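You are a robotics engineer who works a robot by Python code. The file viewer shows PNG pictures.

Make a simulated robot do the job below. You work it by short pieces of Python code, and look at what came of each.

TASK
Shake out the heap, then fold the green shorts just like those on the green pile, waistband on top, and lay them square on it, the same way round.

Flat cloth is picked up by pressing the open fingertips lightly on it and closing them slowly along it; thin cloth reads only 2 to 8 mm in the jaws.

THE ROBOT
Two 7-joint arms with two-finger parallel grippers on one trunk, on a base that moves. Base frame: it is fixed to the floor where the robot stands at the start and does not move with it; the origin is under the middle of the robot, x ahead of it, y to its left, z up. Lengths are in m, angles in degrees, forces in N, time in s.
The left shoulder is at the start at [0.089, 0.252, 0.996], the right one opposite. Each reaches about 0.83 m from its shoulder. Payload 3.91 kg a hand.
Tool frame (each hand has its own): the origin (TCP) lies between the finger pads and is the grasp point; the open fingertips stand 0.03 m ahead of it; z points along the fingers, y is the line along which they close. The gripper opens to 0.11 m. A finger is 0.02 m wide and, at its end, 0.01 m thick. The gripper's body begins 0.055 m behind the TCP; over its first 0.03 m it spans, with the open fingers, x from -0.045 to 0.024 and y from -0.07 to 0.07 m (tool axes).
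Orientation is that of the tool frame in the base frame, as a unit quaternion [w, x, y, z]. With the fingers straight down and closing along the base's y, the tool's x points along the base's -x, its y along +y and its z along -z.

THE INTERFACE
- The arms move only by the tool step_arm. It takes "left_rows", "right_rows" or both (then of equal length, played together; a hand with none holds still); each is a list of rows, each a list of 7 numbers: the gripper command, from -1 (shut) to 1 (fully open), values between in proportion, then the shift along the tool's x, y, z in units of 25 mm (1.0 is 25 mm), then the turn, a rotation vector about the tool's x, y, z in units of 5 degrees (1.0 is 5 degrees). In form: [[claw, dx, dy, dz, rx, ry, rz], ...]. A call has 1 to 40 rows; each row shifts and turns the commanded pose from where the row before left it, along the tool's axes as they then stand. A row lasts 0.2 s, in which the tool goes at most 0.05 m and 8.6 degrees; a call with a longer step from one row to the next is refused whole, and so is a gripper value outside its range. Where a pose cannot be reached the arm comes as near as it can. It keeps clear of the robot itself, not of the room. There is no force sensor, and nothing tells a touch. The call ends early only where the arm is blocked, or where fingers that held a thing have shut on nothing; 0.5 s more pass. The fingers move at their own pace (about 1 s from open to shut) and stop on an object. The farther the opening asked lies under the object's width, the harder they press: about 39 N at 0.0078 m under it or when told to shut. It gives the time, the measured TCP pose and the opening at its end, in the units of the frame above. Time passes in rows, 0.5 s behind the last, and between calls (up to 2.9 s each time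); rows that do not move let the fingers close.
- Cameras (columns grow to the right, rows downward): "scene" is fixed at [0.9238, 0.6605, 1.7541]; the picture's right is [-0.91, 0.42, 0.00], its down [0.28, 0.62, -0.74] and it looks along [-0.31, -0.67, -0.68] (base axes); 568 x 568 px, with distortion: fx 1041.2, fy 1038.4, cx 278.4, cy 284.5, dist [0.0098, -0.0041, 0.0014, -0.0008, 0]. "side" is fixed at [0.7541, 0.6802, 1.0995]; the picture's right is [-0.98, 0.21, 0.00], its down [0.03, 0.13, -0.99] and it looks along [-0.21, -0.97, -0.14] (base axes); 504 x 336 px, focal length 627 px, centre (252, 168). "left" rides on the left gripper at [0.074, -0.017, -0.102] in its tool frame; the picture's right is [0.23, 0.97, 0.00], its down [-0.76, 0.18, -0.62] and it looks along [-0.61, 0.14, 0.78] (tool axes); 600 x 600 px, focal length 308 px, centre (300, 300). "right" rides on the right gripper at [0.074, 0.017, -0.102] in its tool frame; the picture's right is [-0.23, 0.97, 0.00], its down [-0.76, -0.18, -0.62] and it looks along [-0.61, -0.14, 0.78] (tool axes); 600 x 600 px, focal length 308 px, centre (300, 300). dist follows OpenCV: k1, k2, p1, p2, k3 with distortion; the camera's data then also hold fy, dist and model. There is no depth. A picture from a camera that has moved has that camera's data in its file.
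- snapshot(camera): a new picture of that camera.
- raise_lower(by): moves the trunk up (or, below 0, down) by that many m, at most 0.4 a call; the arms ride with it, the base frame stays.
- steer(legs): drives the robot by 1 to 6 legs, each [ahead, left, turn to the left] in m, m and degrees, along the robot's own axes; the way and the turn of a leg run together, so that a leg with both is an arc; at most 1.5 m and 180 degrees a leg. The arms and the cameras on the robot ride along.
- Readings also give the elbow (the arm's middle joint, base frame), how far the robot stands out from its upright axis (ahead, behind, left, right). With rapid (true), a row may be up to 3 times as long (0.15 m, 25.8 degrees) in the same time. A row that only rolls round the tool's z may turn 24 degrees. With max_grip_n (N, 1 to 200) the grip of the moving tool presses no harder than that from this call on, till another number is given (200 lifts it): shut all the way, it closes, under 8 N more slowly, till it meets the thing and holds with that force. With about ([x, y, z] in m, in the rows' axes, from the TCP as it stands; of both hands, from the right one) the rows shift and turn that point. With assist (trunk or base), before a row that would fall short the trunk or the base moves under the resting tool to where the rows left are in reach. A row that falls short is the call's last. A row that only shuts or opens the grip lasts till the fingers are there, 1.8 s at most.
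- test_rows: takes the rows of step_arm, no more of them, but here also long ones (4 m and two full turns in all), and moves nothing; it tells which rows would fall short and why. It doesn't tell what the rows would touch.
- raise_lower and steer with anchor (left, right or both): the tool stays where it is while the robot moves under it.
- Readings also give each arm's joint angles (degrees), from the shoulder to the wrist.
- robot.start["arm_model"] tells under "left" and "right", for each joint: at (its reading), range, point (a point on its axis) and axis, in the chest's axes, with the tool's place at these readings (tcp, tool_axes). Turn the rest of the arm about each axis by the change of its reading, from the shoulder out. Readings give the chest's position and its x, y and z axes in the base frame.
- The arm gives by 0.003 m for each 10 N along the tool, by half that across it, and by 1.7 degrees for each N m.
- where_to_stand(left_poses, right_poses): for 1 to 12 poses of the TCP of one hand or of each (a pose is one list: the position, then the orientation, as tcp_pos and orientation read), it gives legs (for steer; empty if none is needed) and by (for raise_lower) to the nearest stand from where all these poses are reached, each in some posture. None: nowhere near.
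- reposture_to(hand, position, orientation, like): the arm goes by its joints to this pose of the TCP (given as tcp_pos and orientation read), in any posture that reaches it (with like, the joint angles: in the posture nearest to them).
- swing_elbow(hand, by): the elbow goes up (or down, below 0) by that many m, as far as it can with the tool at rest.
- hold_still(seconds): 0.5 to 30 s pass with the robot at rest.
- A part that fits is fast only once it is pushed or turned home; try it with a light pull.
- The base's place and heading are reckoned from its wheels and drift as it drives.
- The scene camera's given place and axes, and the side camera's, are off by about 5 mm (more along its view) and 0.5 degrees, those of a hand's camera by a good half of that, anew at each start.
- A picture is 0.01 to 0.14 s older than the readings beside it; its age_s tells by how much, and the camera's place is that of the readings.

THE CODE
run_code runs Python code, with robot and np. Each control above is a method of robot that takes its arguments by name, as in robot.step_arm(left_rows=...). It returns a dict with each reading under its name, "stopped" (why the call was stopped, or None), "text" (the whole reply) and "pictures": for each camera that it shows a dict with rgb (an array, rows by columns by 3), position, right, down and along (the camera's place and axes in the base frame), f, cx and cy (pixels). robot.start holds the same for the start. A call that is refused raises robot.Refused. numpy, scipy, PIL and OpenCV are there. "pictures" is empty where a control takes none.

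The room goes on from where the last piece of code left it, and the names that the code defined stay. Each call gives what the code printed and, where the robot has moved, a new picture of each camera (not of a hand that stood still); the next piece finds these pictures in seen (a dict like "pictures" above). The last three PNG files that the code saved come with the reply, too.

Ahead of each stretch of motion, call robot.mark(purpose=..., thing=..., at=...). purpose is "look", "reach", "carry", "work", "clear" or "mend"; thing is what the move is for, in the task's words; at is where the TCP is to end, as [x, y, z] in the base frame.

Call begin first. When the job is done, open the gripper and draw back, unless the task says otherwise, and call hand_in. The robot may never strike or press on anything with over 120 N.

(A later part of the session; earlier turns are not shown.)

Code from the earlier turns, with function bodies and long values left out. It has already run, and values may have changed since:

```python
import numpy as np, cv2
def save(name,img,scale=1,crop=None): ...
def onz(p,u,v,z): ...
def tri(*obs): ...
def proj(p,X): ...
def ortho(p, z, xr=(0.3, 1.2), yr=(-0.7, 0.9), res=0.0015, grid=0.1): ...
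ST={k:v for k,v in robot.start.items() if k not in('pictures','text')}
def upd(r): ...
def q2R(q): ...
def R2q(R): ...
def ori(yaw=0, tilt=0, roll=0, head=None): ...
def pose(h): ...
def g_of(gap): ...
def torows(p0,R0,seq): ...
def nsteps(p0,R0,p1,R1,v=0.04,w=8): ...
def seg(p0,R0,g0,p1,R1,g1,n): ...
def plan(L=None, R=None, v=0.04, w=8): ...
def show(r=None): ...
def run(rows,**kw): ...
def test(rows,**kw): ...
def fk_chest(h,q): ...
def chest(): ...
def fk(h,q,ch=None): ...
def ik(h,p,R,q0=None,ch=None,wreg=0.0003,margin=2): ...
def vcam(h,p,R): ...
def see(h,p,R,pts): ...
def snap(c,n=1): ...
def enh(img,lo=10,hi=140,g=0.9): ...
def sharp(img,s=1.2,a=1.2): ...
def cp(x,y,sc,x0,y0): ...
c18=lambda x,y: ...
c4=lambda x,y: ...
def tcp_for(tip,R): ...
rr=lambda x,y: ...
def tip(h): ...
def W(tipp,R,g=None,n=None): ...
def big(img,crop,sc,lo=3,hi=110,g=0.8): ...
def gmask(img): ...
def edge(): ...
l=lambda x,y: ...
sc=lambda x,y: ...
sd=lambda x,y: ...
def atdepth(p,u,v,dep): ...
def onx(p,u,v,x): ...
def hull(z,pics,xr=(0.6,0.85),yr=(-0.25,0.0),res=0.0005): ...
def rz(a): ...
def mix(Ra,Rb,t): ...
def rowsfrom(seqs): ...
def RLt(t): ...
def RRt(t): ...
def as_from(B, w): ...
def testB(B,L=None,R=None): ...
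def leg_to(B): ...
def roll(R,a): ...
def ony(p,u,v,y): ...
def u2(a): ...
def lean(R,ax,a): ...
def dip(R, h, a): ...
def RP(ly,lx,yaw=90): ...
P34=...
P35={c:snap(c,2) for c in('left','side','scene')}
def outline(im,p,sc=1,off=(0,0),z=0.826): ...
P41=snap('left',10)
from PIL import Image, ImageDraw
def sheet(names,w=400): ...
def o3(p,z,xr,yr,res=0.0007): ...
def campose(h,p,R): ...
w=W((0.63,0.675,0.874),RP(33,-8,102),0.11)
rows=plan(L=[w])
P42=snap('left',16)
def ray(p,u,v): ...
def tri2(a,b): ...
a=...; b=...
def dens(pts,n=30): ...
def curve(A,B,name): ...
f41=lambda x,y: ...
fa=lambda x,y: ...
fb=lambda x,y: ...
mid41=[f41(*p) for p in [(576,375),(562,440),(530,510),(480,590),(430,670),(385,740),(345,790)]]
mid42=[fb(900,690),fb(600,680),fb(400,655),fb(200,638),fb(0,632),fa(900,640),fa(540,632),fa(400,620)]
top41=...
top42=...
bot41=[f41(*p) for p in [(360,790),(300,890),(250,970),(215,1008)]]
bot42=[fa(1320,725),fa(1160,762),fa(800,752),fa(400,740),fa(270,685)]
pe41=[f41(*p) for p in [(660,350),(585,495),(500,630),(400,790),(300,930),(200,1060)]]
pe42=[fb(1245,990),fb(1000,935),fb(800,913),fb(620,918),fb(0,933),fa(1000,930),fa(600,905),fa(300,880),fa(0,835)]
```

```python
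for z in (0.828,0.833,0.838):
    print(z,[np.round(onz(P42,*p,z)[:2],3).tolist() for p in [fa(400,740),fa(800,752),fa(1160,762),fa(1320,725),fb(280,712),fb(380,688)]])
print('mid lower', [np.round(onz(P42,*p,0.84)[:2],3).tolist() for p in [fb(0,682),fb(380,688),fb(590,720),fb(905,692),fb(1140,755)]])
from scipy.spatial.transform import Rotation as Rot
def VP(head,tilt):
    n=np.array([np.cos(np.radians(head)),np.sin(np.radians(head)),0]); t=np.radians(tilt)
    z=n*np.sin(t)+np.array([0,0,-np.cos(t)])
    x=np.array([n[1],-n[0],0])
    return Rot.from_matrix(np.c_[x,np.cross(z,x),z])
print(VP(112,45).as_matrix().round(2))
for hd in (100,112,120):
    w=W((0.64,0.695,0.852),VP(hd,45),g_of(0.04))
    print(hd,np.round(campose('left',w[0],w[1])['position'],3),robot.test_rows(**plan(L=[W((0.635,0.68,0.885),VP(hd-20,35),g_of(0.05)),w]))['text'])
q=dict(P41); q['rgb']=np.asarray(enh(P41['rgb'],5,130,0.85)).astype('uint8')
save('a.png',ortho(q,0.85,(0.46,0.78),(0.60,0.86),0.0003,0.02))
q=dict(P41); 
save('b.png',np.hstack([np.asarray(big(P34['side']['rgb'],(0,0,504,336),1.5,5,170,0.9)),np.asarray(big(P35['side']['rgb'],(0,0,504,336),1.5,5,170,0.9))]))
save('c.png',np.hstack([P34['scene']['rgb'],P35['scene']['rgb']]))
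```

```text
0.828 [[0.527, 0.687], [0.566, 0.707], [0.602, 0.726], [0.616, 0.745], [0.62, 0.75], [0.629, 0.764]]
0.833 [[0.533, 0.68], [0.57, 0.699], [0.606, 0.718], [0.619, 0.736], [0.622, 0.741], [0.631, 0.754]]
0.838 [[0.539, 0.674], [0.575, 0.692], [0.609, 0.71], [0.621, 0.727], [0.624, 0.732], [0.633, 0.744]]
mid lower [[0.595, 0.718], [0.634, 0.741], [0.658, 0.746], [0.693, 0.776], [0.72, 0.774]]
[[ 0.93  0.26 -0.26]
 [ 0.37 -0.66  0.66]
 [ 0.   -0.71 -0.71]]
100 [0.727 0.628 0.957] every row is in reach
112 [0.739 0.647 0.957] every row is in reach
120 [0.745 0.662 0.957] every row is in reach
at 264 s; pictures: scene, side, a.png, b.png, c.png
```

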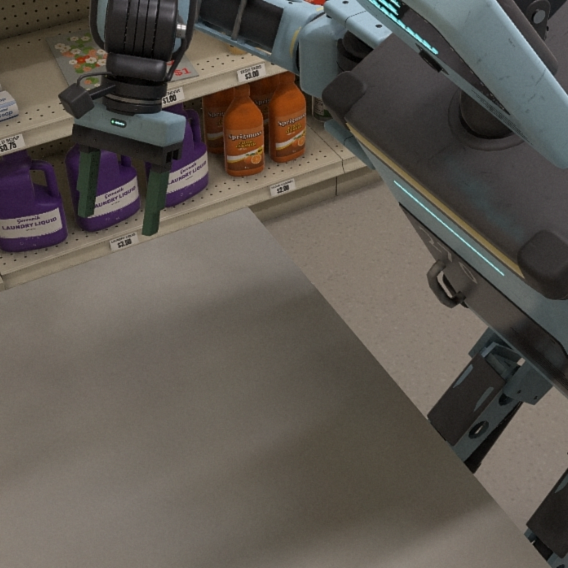

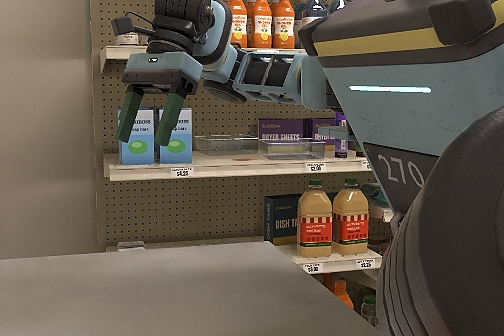

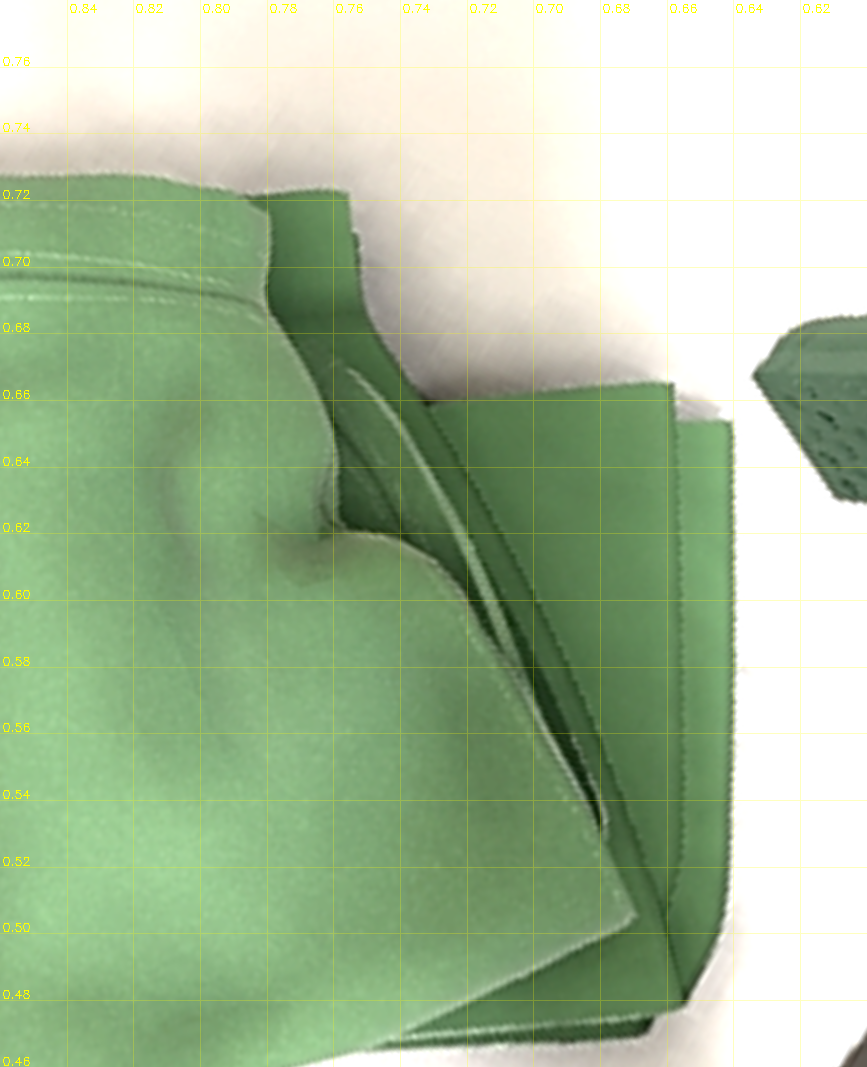

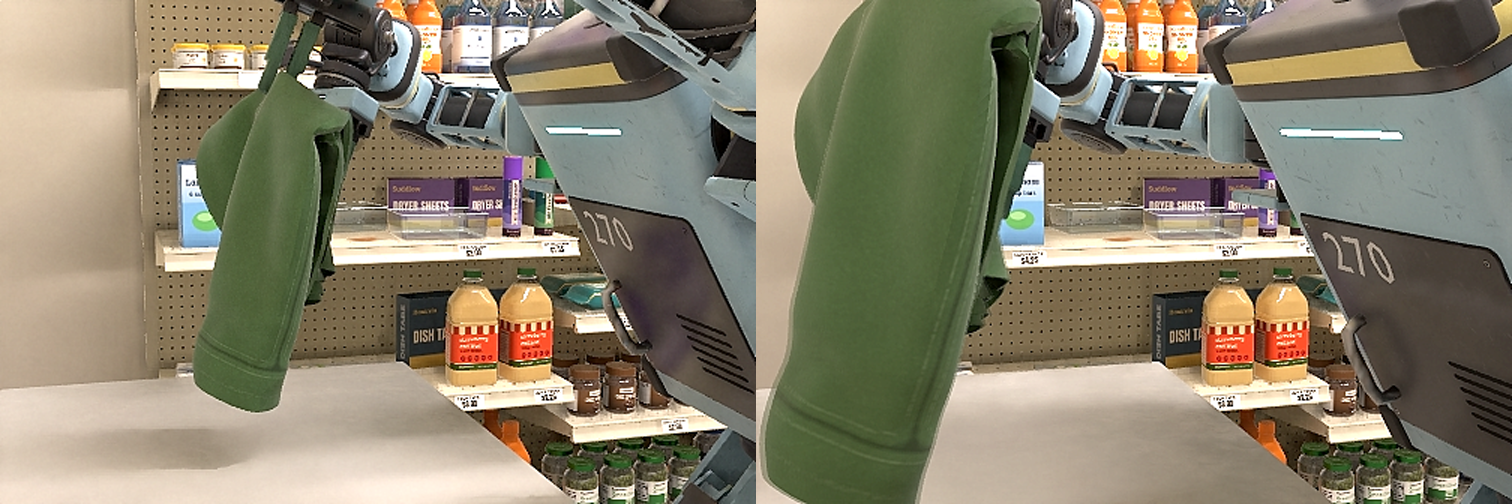

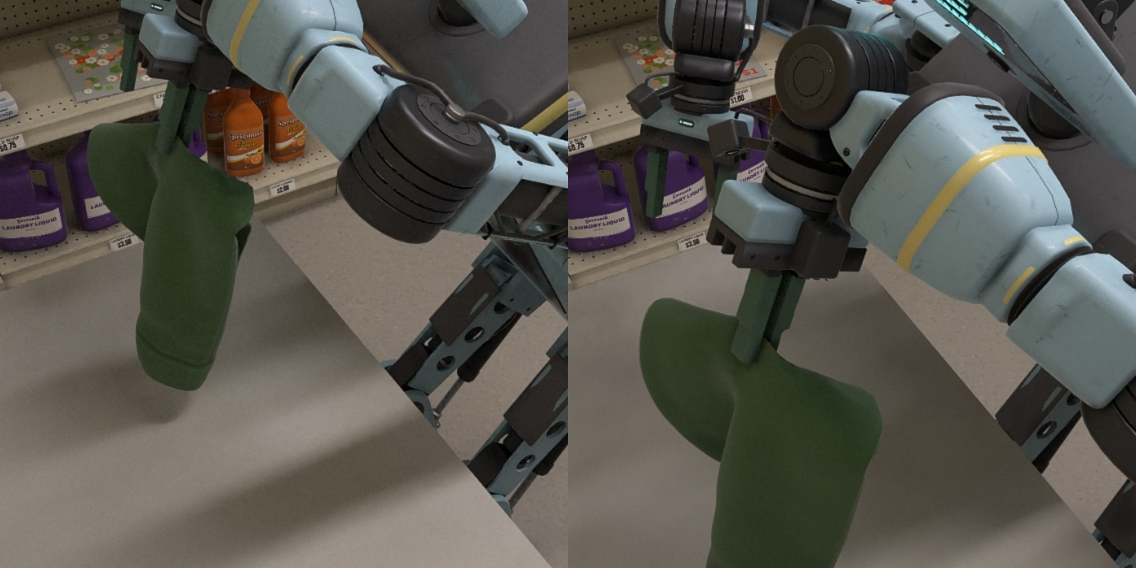

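```python
E0=np.array([0.622,0.722,0]); hd=120; th=40
ee=np.array([np.sin(np.radians(hd)),-np.cos(np.radians(hd)),0]); nn=np.array([np.cos(np.radians(hd)),np.sin(np.radians(hd)),0]); up=np.array([0,0,1.])
def Cof(e,s_in,z_out,g,th=40):
    # tip centre from: inner finger's inner-face tip at s_in, outer finger's lowest corner at z_out
    t=np.radians(th)
    return E0+ee*e+nn*(s_in-np.cos(t)*g/2)+up*(z_out+np.sin(t)*(g/2+0.008))
print('top silhouette',[np.round(ray(P42,u,v)[0]+ray(P42,u,v)[1]*(0.84-ray(P42,u,v)[0][1])/ray(P42,u,v)[1][1],3).tolist() for u,v in [(215,328),(260,336),(320,341),(360,347)]])
Rp=VP(hd,th)
C1=Cof(0.002,-0.004,0.838,0.045)
print(C1)
Lm=[W((0.632,0.682,0.878),mix(pose('left')[1],Rp,0.6),g_of(0.05)),W(C1,Rp,g_of(0.045))]
rows=plan(L=Lm); print(len(rows['left_rows']),robot.test_rows(**rows)['text'])
robot.mark(purpose='mend',thing='green shorts',at=[float(v) for v in Lm[-1][0]])
run(rows)
P43=snap('left',8)
save('a.png',big(P43['rgb'],(100,40,500,380),3,3,110,0.8))
```

```text
top silhouette [[0.651, 0.84, 0.886], [0.608, 0.84, 0.886], [0.544, 0.84, 0.881], [0.495, 0.84, 0.88]]
[0.6344 0.7046 0.8576]
15 every row is in reach
left [0.6441, 0.6873, 0.881] z [-0.32  0.56 -0.77] y [ 0.39 -0.66 -0.64] gap 0.0464 q [112.5, 73.0, -93.8, 83.3, -124.5, 101.3, 32.5] elbow [0.4021, 0.5648, 1.084]
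right [0.7207, -0.233, 1.0401] z [ 0.32  0.29 -0.9 ] y [ 0.68 -0.73  0.  ] gap 0.0704 q [117.7, 75.4, -63.1, 136.8, -83.7, 85.1, 27.9] elbow [0.544, -0.5549, 1.112]
base [0.2863, -0.0169, 8.2] chest [0.3393, -0.011, 1.1117] travel [-0.366, 0.148] t 267.5
at 267 s; pictures: scene, left, side, a.png
```

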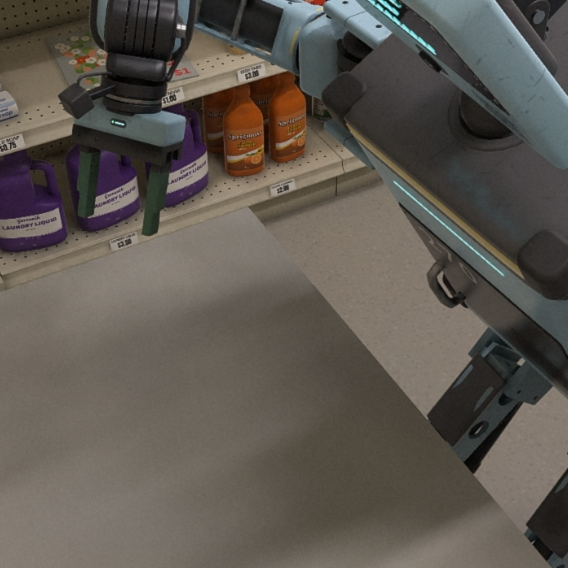

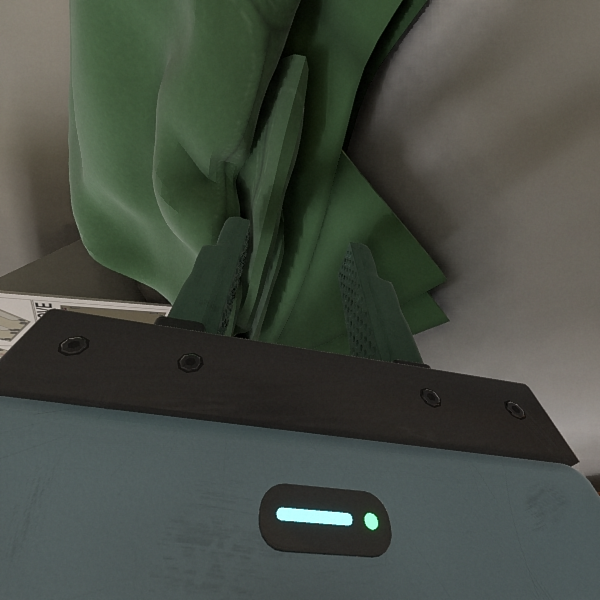

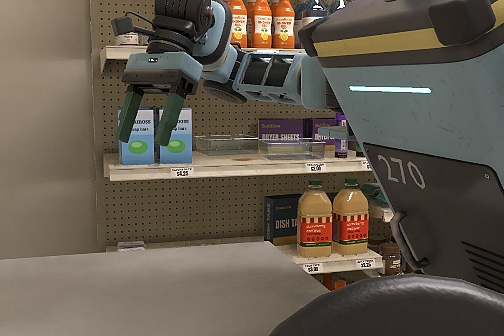

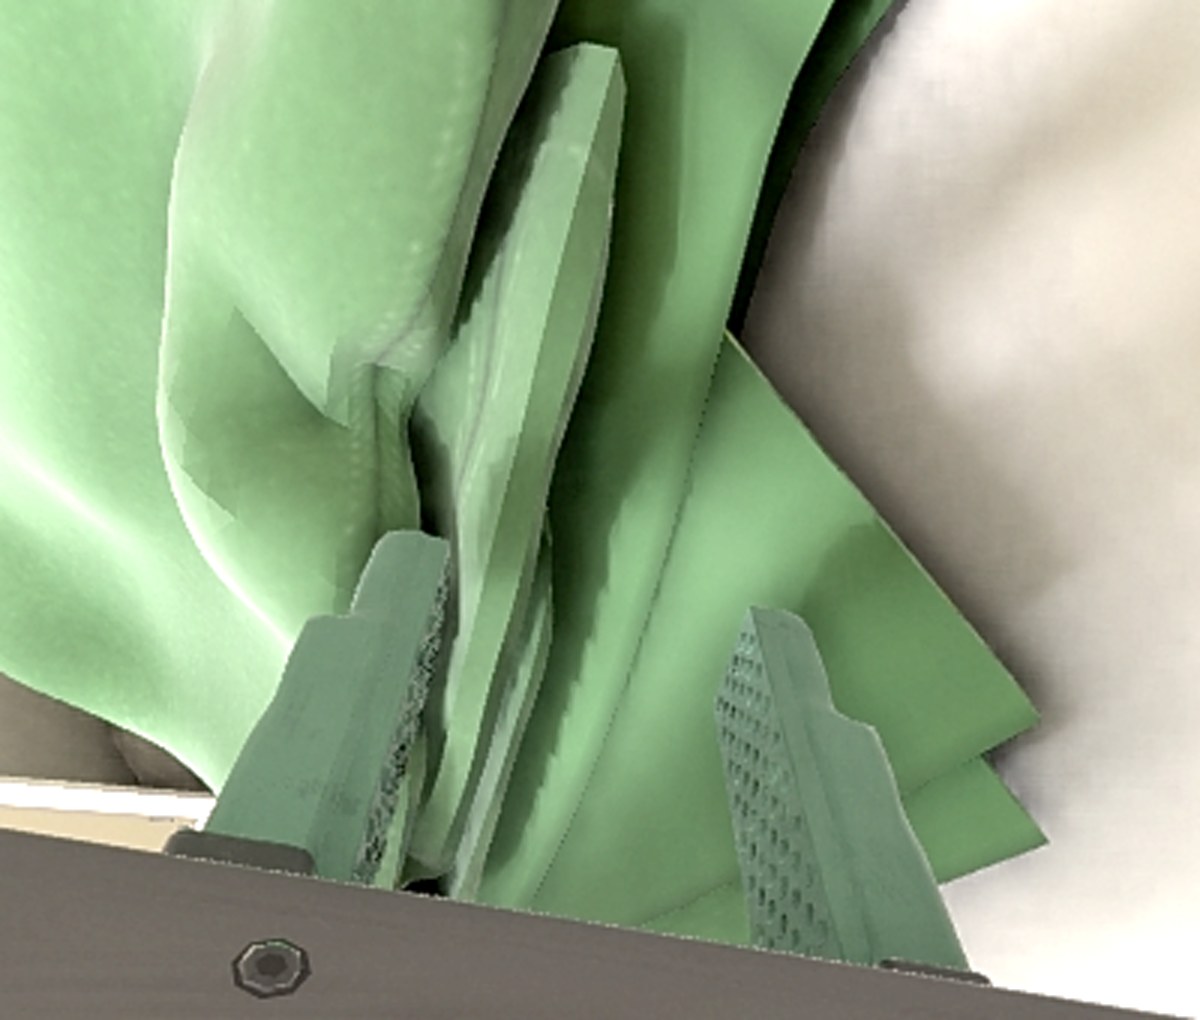

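```python
for n,a,b,c in [('pile hem',(398.5,240),(234,100),(446,279)),('pile hem2',(397,256),(272,63),(448.5,320)),('dimple',(332,190),(276,283),(225,162))]:
    X,e=tri2(ray(P41,*a),ray(P43,*c)); Y,e2=tri2(ray(P42,*b),ray(P43,*c)); print(n,np.round(X,4),round(e,4),np.round(Y,4),round(e2,4), np.round(proj(P43,tri2(ray(P41,*a),ray(P42,*b))[0])))
print('hem corner',tri2(ray(P41,366,171),ray(P43,304,56)))
im=Image.fromarray(np.asarray(big(P43['rgb'],(150,40,400,350),4,3,110,0.8)).astype('uint8')); d=ImageDraw.Draw(im)
def dot(X,c,p=P43,off=(150,40),sc=4):
    u,v=proj(p,X); u=(u-off[0])*sc; v=(v-off[1])*sc; d.ellipse([u-4,v-4,u+4,v+4],fill=c)
for X in [(0.6713,0.7554,0.8443),(0.6617,0.7449,0.8468),(0.6485,0.7356,0.8489),(0.6308,0.7264,0.8504),(0.6129,0.7172,0.8511),(0.597,0.7092,0.8507),(0.5839,0.7042,0.8486)]: dot(X,'red')
for X in [(0.6667,0.7669,0.8599),(0.647,0.7575,0.8618),(0.6225,0.7566,0.8591),(0.6152,0.7354,0.8686),(0.6025,0.7187,0.8741)]: dot(X,'blue')
for X in [(0.57,0.699,0.833),(0.606,0.718,0.833),(0.619,0.736,0.833),(0.631,0.754,0.833)]: dot(X,'yellow')
for X in [(0.6657,0.7342,0.8229),(0.6344,0.718,0.8212),(0.5964,0.698,0.8199)]: dot(X,'white')
p,R=pose('left'); M=R.as_matrix()
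for sx in(-0.01,0.01):
    for sy in (-0.0232,0.0232): dot(p+M@np.array([sx,sy,0.03]),'magenta')
save('a.png',np.asarray(im))
```

```text
pile hem [0.6715 0.6553 0.8219] 0.0002 [0.6729 0.6545 0.821 ] 0.0034 [452. 275.]
pile hem2 [0.6599 0.6359 0.8187] 0.0008 [0.6615 0.6347 0.8179] 0.0038 [454. 314.]
dimple [0.6232 0.7611 0.8584] 0.008 [0.6174 0.7699 0.8537] 0.0036 [227. 181.]
hem corner (array([0.6775, 0.7625, 0.8424]), np.float64(0.013765804387404778))
at 267 s; pictures: a.png
```

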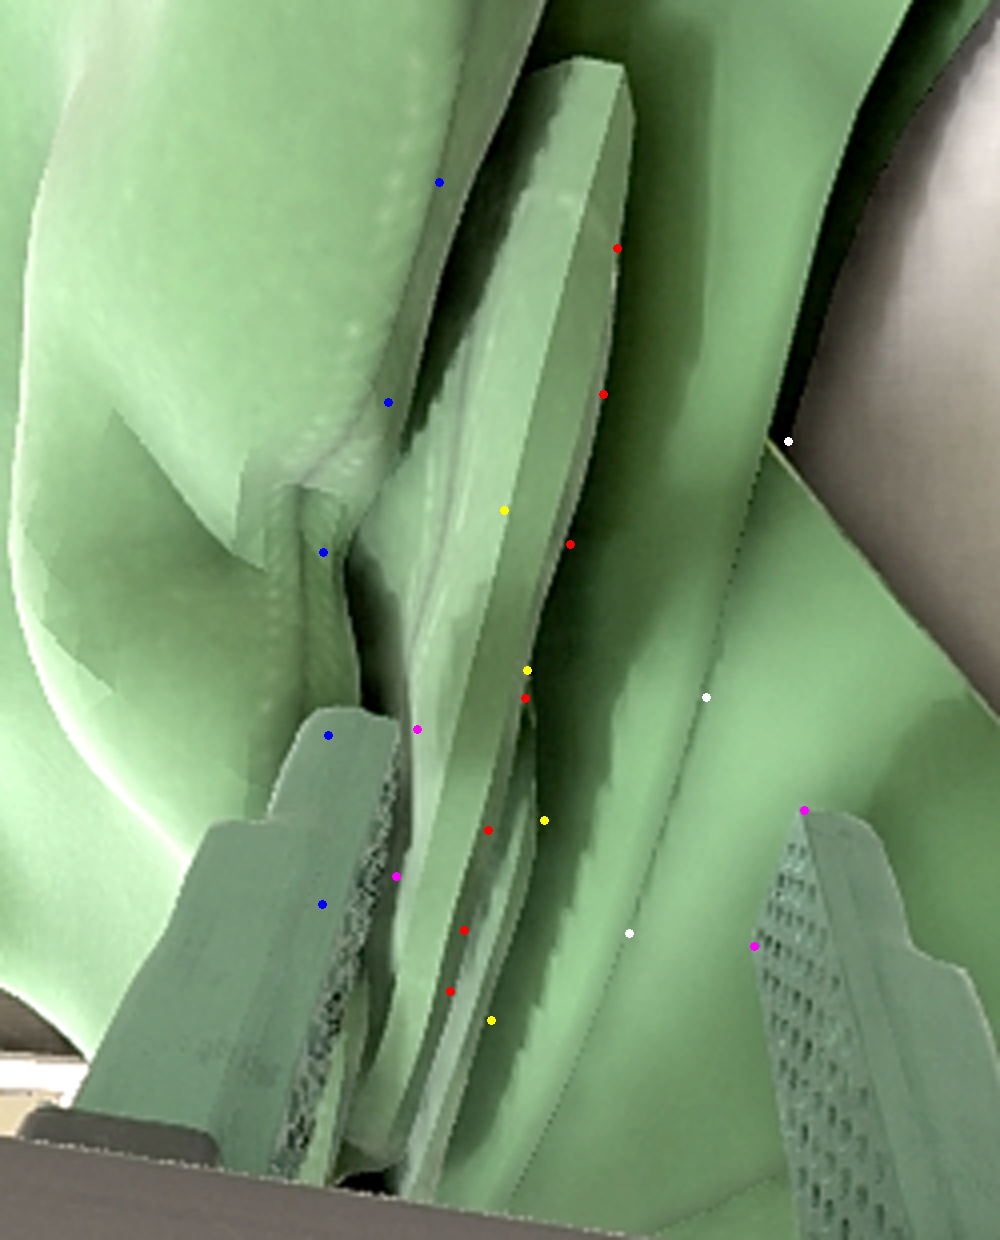

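```python
Lm=[W(Cof(0.001,0.007,0.827,0.045),Rp,g_of(0.045),2),W(Cof(0.0,0.019,0.8245,0.038),Rp,g_of(0.038),2),W(Cof(-0.001,0.030,0.8235,0.030),Rp,g_of(0.030),2)]
rows=plan(L=Lm); print(len(rows['left_rows']),robot.test_rows(**rows)['text'])
robot.mark(purpose='mend',thing='green shorts',at=[float(v) for v in Lm[-1][0]])
run(rows)
print(tip('left'))
P44=snap('left',8)
save('a.png',big(P44['rgb'],(150,20,450,360),3.5,3,110,0.8))
```

```text
6 every row is in reach
left [0.6251, 0.7167, 0.8704] z [-0.31  0.55 -0.77] y [ 0.39 -0.67 -0.63] gap 0.0292 q [113.7, 75.6, -97.5, 80.6, -124.0, 95.5, 29.4] elbow [0.387, 0.5681, 1.086]
right [0.72, -0.2353, 1.0395] z [ 0.31  0.29 -0.9 ] y [ 0.68 -0.73  0.  ] gap 0.0704 q [117.7, 75.4, -63.1, 136.8, -83.7, 85.1, 27.8] elbow [0.544, -0.555, 1.1111]
base [0.2863, -0.017, 8.2] chest [0.3389, -0.0136, 1.1115] travel [-0.366, 0.148] t 269.0
[0.6158 0.7333 0.8472]
at 269 s; pictures: scene, left, side, a.png
```

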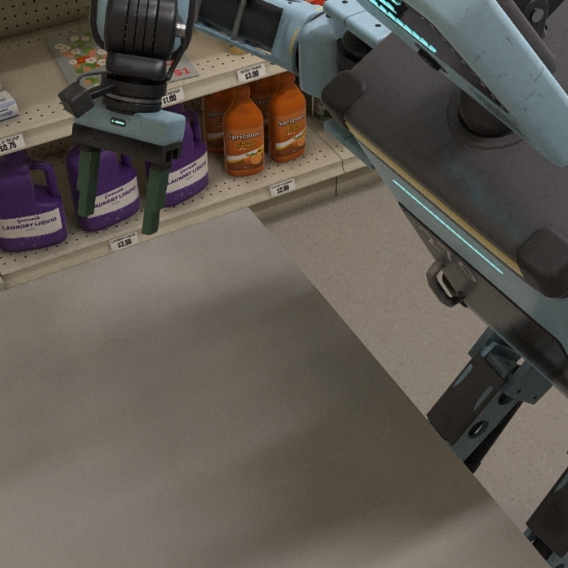

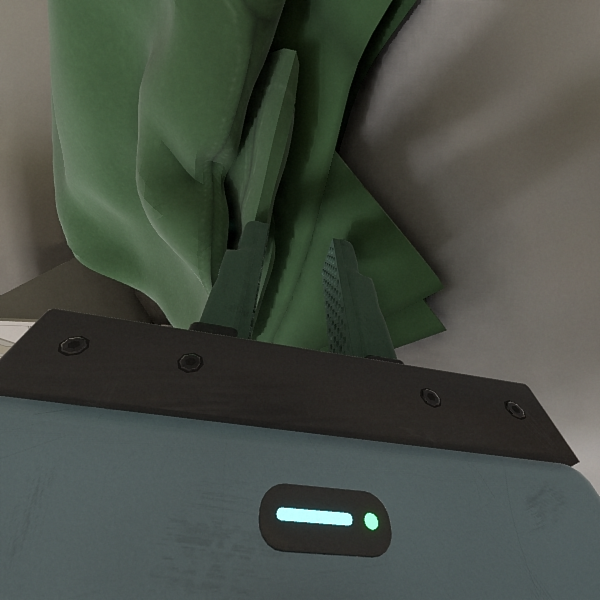

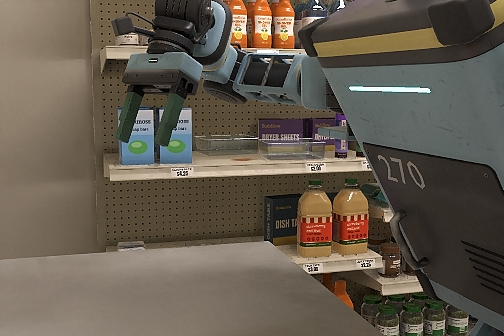

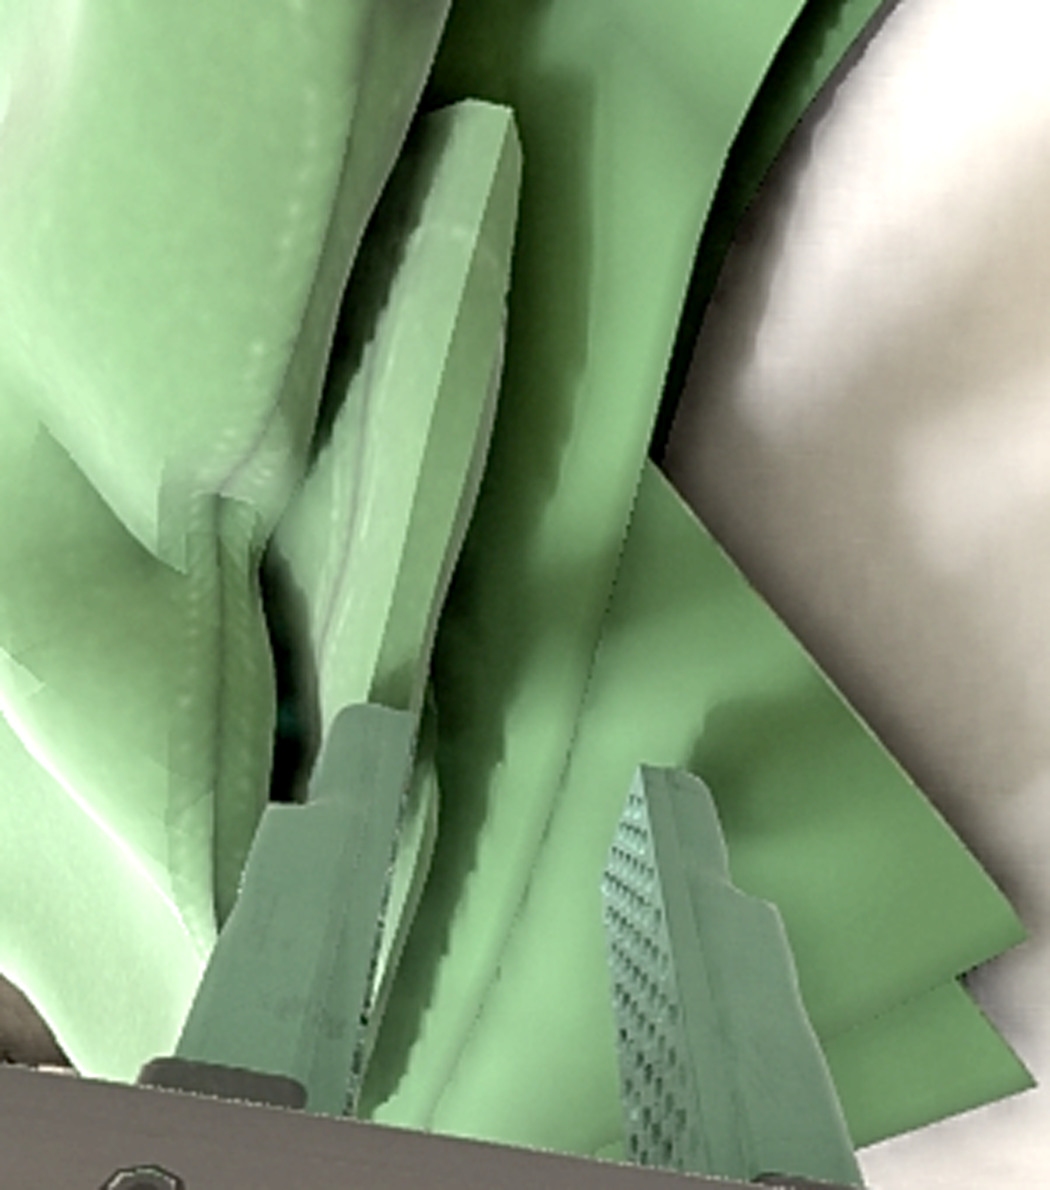

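```python
print(Lm[-1][0], Cof(-0.001,0.030,0.8235,0.030))
for X,uv in [((0.6715,0.6553,0.8219),(443.5,289)),((0.6599,0.6359,0.8187),(446,330)),((0.6657,0.7342,0.8229),(336,151))]:
    print(np.round(proj(P44,X)),uv,'P43',np.round(proj(P43,X)))
print(P43['position'],P44['position'])
p,R=pose('left'); M=R.as_matrix()
for sy in (-0.0146,0.0146,0.0246): print(sy,np.round(p+M@np.array([0,sy,0.03]),4))
for sx in (-0.045,0.024): print('body',np.round(p+M@np.array([sx,0.07,-0.055]),4))
print({k:v for k,v in ST.items() if k in('stopped','text')})
save('a.png',np.hstack([np.asarray(enh(P43['rgb'],3,120,0.8)),np.asarray(enh(P44['rgb'],3,120,0.8))]))
```

```text
[0.6215 0.7208 0.8613] [0.6119 0.7375 0.8383]
[520. 325.] (443.5, 289) P43 [446. 279.]
[517. 368.] (446, 330) P43 [448. 319.]
[400. 174.] (336, 151) P43 [347. 150.]
[0.7338 0.6779 0.97  ] [0.7138 0.7072 0.9605]
-0.0146 [0.6102 0.7431 0.8564]
0.0146 [0.6215 0.7235 0.8379]
0.0246 [0.6254 0.7168 0.8316]
body [0.6302 0.6171 0.8683]
body [0.6901 0.6513 0.8688]
{'stopped': None}
at 269 s; pictures: a.png
```

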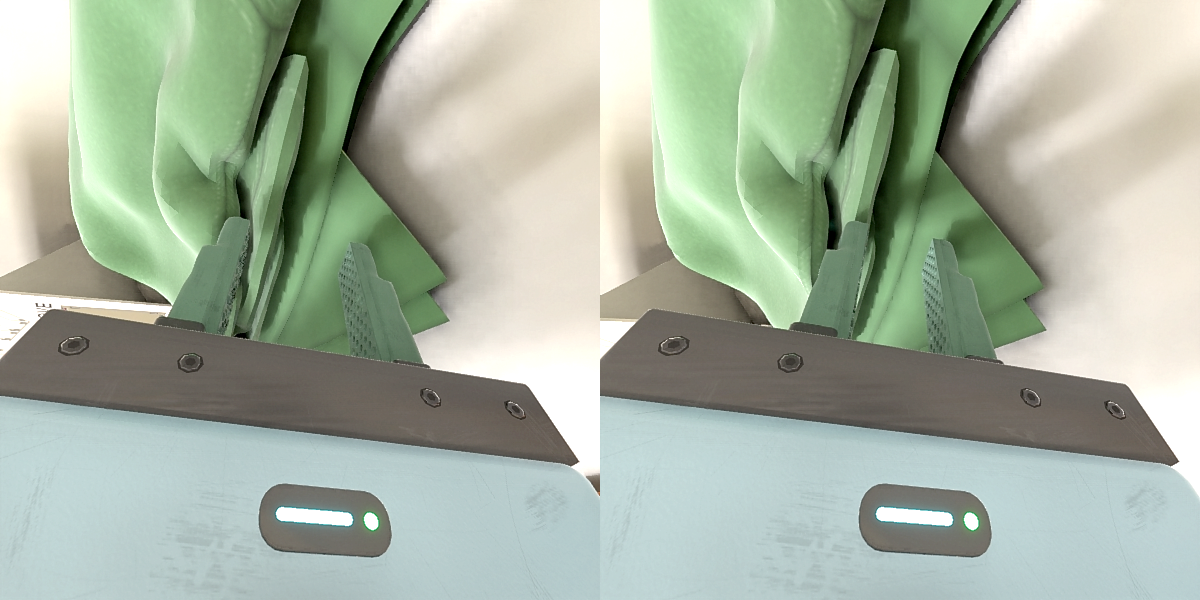

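```python
pts43=[((446,279),0.8219),((448.5,320),0.8187),((346.5,150),0.8229)]
pts44=[((443.5,289),0.8219),((446,330),0.8187),((336,151),0.8229)]
for (a,z),(b,_) in zip(pts43,pts44):
    A=onz(P43,*a,z);B=onz(P44,*b,z); print(np.round(A,4),np.round(B,4),np.round(B-A,4))
def warp(p,z): 
    q=dict(p); q['rgb']=np.asarray(enh(p['rgb'],3,140,0.8)).astype('uint8'); return np.asarray(ortho(q,z,(0.2,0.85),(0.55,1.15),0.001,0.05))
save('a.png',np.hstack([warp(P43,0.804),warp(P44,0.804)]))
save('b.png',np.vstack([np.asarray(big(P43['rgb'],(0,200,220,370),4,3,140,0.8)),np.asarray(big(P44['rgb'],(0,200,220,370),4,3,140,0.8))]))
for uv in [(0,275),(40,257),(78,240)]: print(np.round(onz(P43,*uv,0.804),3))
for uv in [(0,290),(40,273),(72,259)]: print(np.round(onz(P44,*uv,0.804),3))
```

```text
[0.6715 0.6552 0.8219] [0.6534 0.6816 0.8219] [-0.0181  0.0264  0.    ]
[0.6599 0.6354 0.8187] [0.642  0.6626 0.8187] [-0.0179  0.0271  0.    ]
[0.6655 0.7346 0.8229] [0.6475 0.7625 0.8229] [-0.018   0.0279  0.    ]
[-1.129  1.611  0.804]
[-0.16   1.148  0.804]
[0.169 0.991 0.804]
[-1.079  1.545  0.804]
[-0.153  1.128  0.804]
[0.129 1.002 0.804]
at 269 s; pictures: a.png, b.png
```

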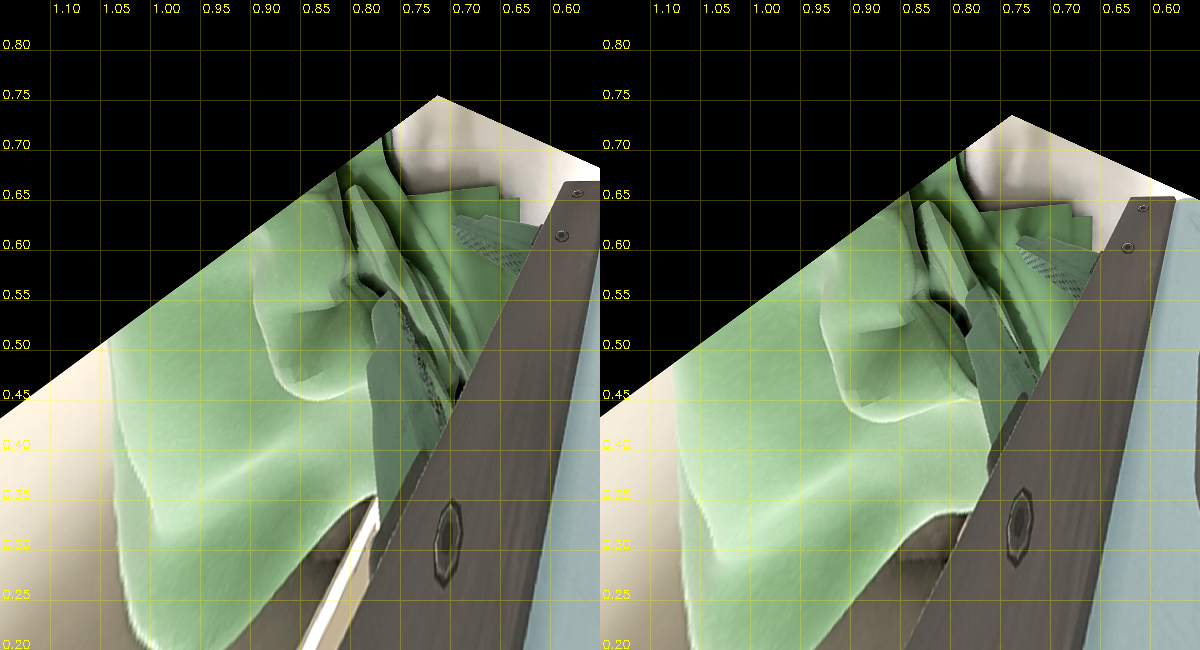

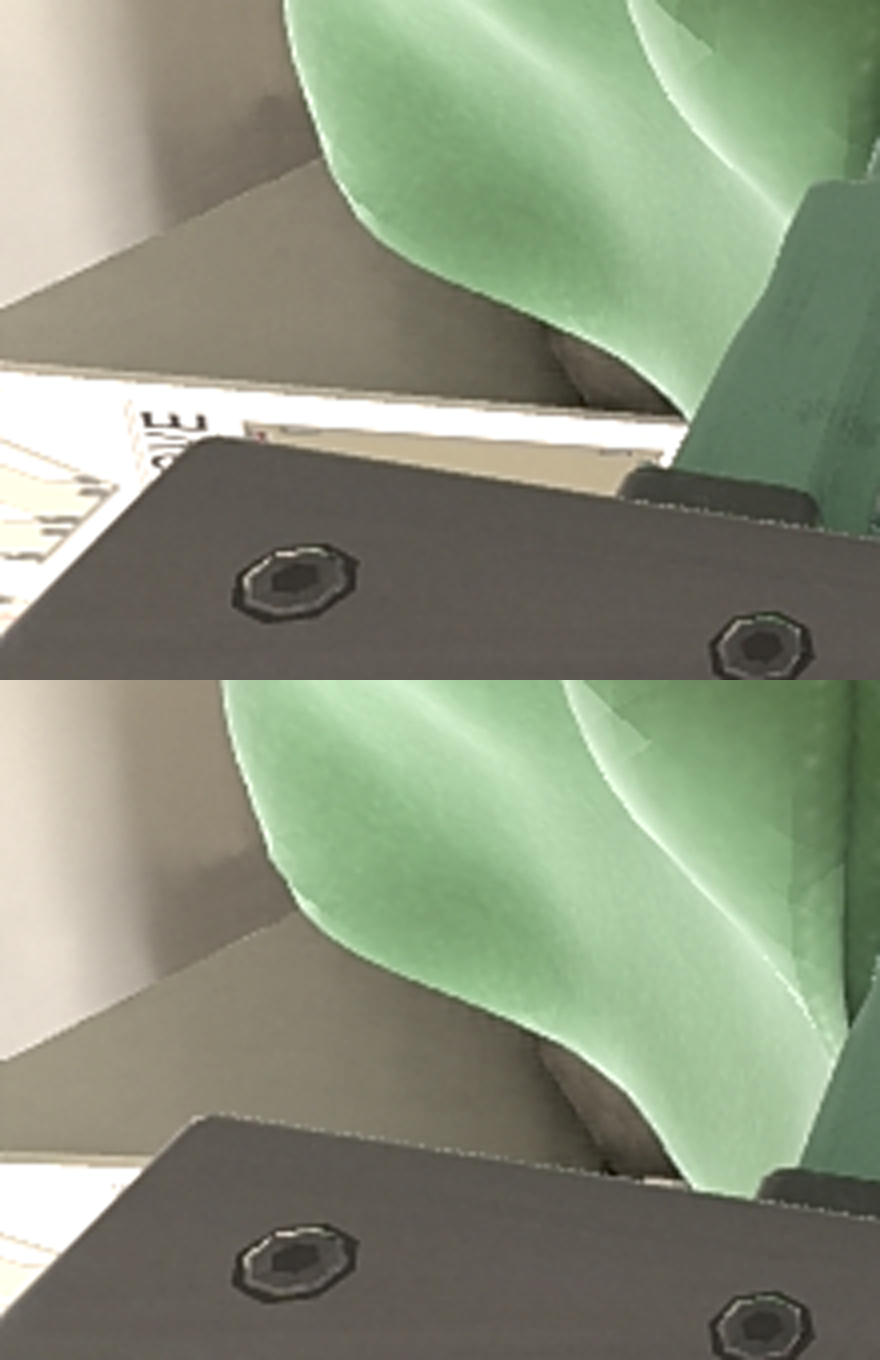

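```python
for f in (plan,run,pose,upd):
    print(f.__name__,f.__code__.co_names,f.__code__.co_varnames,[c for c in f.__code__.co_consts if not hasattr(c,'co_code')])
print(robot.test_rows(left_rows=[[g_of(0.03),0,0,0,0,0,0]]))
print({k:(v if k!='pictures' else None) for k,v in ST.items()})
```

```text
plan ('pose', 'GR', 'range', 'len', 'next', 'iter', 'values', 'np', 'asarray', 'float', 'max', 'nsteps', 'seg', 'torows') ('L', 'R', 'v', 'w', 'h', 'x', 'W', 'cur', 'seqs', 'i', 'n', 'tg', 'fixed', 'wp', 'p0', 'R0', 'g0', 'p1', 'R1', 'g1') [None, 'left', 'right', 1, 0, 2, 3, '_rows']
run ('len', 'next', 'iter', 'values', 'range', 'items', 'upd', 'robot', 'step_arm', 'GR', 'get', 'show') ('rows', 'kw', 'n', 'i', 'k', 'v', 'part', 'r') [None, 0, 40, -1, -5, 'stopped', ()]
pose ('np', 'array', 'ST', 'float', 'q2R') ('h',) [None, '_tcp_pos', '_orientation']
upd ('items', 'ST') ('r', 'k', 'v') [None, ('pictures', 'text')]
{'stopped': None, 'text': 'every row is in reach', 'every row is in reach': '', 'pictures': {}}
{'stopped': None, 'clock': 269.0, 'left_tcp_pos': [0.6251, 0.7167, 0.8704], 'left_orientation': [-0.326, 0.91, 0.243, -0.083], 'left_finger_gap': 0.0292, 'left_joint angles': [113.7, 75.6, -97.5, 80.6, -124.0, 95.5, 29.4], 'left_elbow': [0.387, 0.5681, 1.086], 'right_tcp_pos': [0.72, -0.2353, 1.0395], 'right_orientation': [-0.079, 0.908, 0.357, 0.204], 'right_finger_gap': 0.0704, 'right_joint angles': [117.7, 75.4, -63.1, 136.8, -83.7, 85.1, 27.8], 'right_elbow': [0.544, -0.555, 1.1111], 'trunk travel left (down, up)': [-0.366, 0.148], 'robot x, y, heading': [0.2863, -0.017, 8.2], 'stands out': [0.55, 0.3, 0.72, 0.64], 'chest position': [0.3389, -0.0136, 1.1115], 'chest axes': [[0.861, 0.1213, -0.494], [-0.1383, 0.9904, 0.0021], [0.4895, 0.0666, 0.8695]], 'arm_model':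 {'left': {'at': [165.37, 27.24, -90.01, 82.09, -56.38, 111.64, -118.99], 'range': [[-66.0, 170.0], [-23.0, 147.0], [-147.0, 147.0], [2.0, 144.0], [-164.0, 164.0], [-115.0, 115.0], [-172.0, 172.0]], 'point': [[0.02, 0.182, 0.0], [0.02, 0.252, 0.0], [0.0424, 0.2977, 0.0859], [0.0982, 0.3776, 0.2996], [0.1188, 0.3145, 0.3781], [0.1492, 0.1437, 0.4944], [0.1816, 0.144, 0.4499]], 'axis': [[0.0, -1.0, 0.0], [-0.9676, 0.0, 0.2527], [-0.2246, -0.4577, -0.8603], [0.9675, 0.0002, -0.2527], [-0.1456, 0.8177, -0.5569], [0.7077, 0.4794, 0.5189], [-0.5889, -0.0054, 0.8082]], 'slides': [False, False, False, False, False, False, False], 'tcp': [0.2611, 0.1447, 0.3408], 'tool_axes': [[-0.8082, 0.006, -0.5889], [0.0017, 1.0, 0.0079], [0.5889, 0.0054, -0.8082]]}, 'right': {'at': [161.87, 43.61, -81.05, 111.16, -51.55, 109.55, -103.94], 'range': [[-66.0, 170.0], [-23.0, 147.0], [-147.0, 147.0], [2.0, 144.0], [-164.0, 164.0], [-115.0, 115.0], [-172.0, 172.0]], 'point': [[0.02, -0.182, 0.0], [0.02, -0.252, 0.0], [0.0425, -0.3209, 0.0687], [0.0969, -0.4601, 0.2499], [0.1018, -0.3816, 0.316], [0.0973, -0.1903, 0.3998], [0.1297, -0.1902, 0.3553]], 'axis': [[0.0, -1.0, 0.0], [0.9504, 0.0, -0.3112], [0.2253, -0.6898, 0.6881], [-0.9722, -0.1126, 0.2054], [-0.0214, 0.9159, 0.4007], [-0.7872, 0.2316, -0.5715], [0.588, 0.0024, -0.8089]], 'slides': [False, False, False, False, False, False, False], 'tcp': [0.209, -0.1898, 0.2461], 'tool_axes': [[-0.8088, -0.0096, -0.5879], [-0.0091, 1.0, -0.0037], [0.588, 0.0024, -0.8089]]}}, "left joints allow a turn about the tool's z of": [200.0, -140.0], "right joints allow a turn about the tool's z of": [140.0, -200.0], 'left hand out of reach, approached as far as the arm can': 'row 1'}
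at 269 s; pictures: scene, side
```

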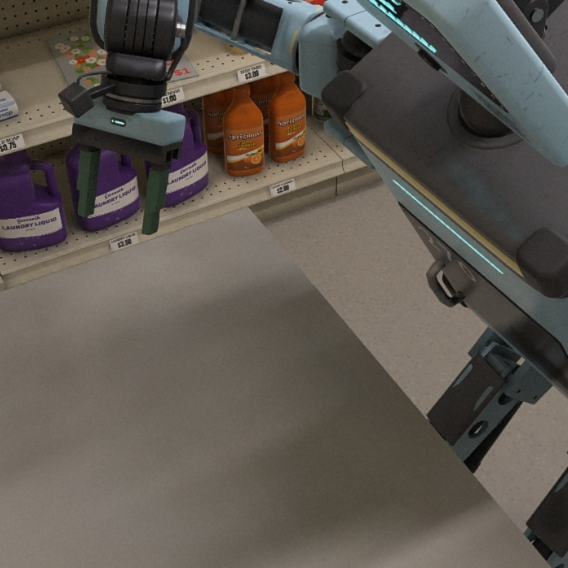

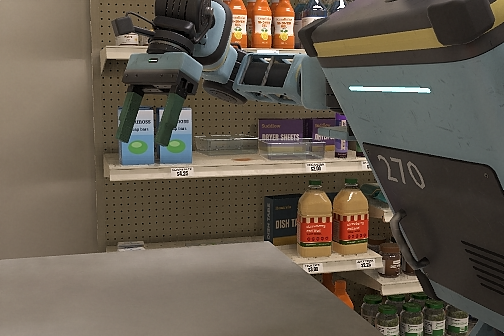

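```python
t0=np.array(tip('left')); Rn=pose('left')[1]
tg=t0+np.array([0.0195,-0.029,-0.001])
Lm=[W(t0+np.array([0.001,-0.0015,-0.001]),Rn,g_of(0.030),1),W(tg,Rn,g_of(0.030),5)]
robot.mark(purpose='mend',thing='green pile',at=[float(v) for v in Lm[-1][0]])
run(plan(L=Lm))
print(tip('left'),tg)
P45=snap('left',6)
for (a,z),(b,_) in zip(pts43,pts44):
    print(np.round(onz(P43,*a,z),4),np.round(onz(P45,*b,z),4))
save('a.png',np.hstack([np.asarray(enh(P44['rgb'],3,120,0.8)),np.asarray(enh(P45['rgb'],3,120,0.8))]))
```

```text
left [0.6379, 0.6953, 0.8699] z [-0.33  0.57 -0.76] y [ 0.39 -0.65 -0.65] gap 0.0272 q [113.1, 73.0, -97.1, 81.9, -124.5, 98.9, 33.0] elbow [0.4019, 0.5648, 1.084]
right [0.7193, -0.2344, 1.0401] z [ 0.32  0.29 -0.9 ] y [ 0.68 -0.73  0.  ] gap 0.0704 q [117.7, 75.4, -63.0, 136.8, -83.7, 85.1, 27.9] elbow [0.544, -0.555, 1.1111]
base [0.2863, -0.0169, 8.2] chest [0.3377, -0.0127, 1.1115] travel [-0.366, 0.148] t 270.8
[0.6281 0.7123 0.8472] [0.6353 0.7043 0.8462]
[0.6715 0.6552 0.8219] [0.6666 0.6622 0.8219]
[0.6599 0.6354 0.8187] [0.6556 0.6435 0.8187]
[0.6655 0.7346 0.8229] [0.659  0.7427 0.8229]
at 271 s; pictures: scene, left, side, a.png
```

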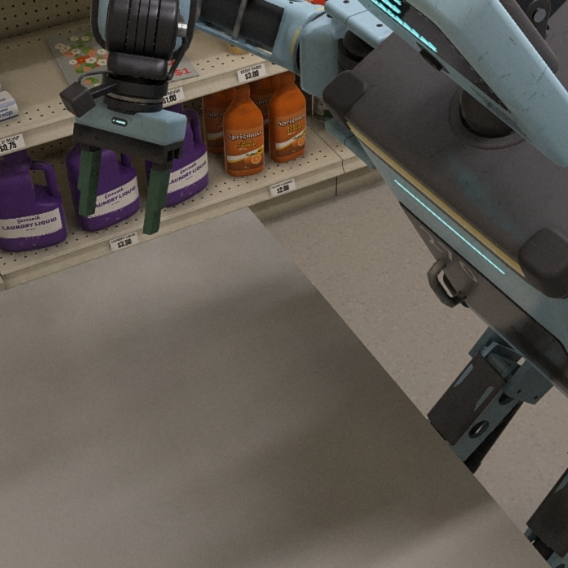

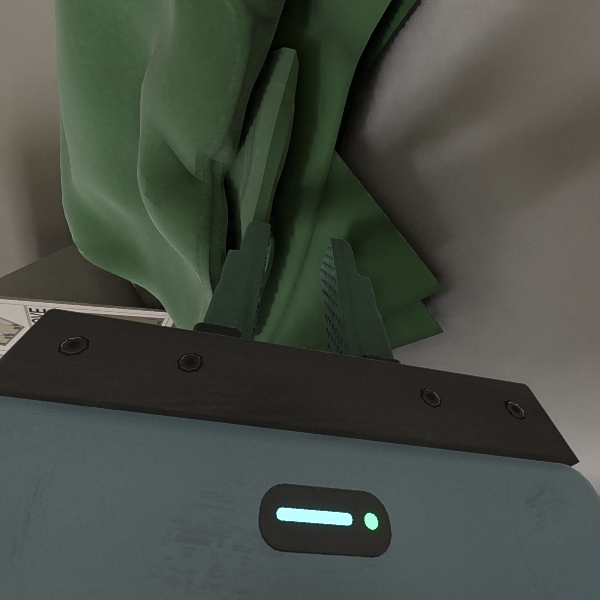

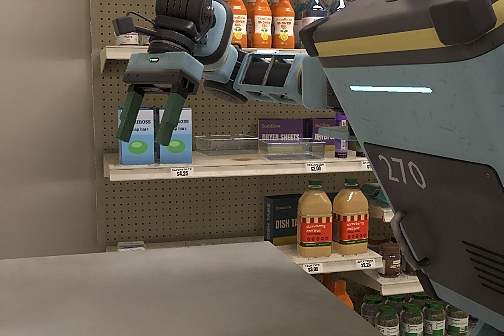

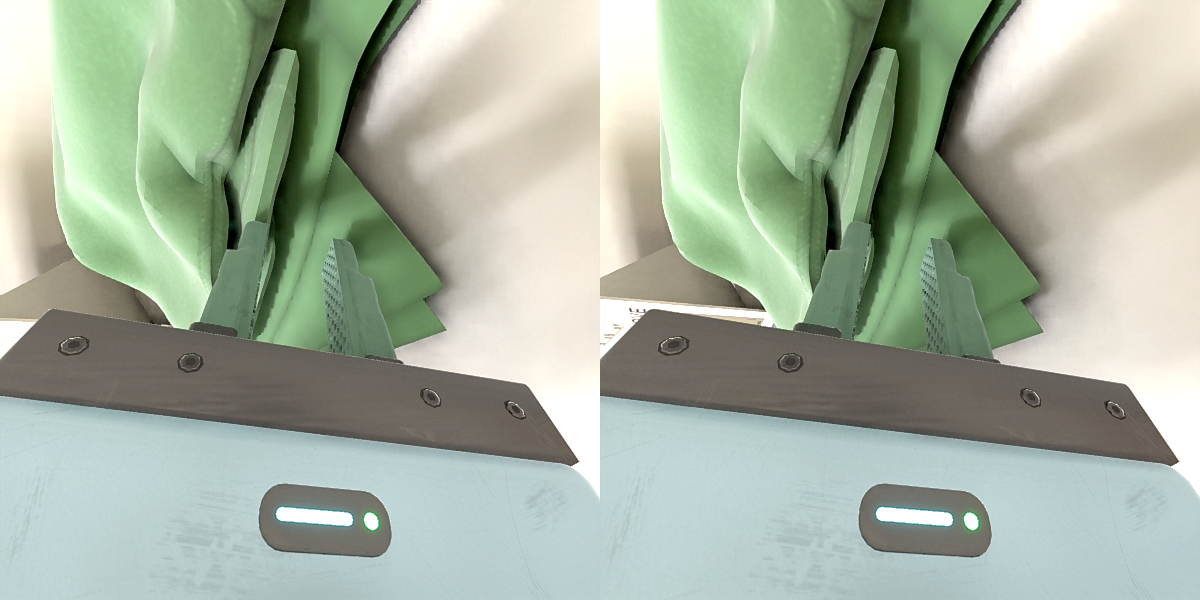

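```python
E0=np.array([0.617,0.730,0])
def R2q(R):
    q=R.as_quat(); return [q[3],q[0],q[1],q[2]]
def set_cmd(tp,R):
    w=W(tp,R); ST['left_tcp_pos']=list(w[0]); ST['left_orientation']=R2q(R)
set_cmd((0.6314,0.7085,0.8373),Rp)
Lm=[W(Cof(-0.002,-0.014,0.8375,0.030),Rp,g_of(0.030),2),W(Cof(-0.006,0.011,0.837,0.030),Rp,g_of(0.030),2),W(Cof(-0.006,0.025,0.8365,0.034,30),VP(hd,30),g_of(0.034),2)]
rows=plan(L=Lm); print(len(rows['left_rows']),robot.test_rows(**rows)['text'])
robot.mark(purpose='mend',thing='green shorts',at=[float(v) for v in Lm[-1][0]])
run(rows)
print(tip('left'),Cof(-0.006,0.025,0.8365,0.034,30))
P46=snap('left',8)
save('a.png',big(P46['rgb'],(150,20,450,360),3.5,3,110,0.8))
```

```text
6 every row is in reach
left [0.6141, 0.7236, 0.8751] z [-0.25  0.43 -0.87] y [ 0.43 -0.75 -0.5 ] gap 0.034 q [113.6, 79.7, -93.4, 80.0, -116.8, 92.4, 24.0] elbow [0.365, 0.5719, 1.09]
right [0.7204, -0.233, 1.0399] z [ 0.32  0.29 -0.9 ] y [ 0.68 -0.73  0.  ] gap 0.0704 q [117.7, 75.4, -63.0, 136.8, -83.7, 85.1, 27.9] elbow [0.544, -0.555, 1.112]
base [0.2863, -0.0169, 8.2] chest [0.3391, -0.0111, 1.1117] travel [-0.366, 0.148] t 273.0
[0.6067 0.7365 0.8491] [0.6067 0.7359 0.849 ]
at 273 s; pictures: scene, left, side, a.png
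```

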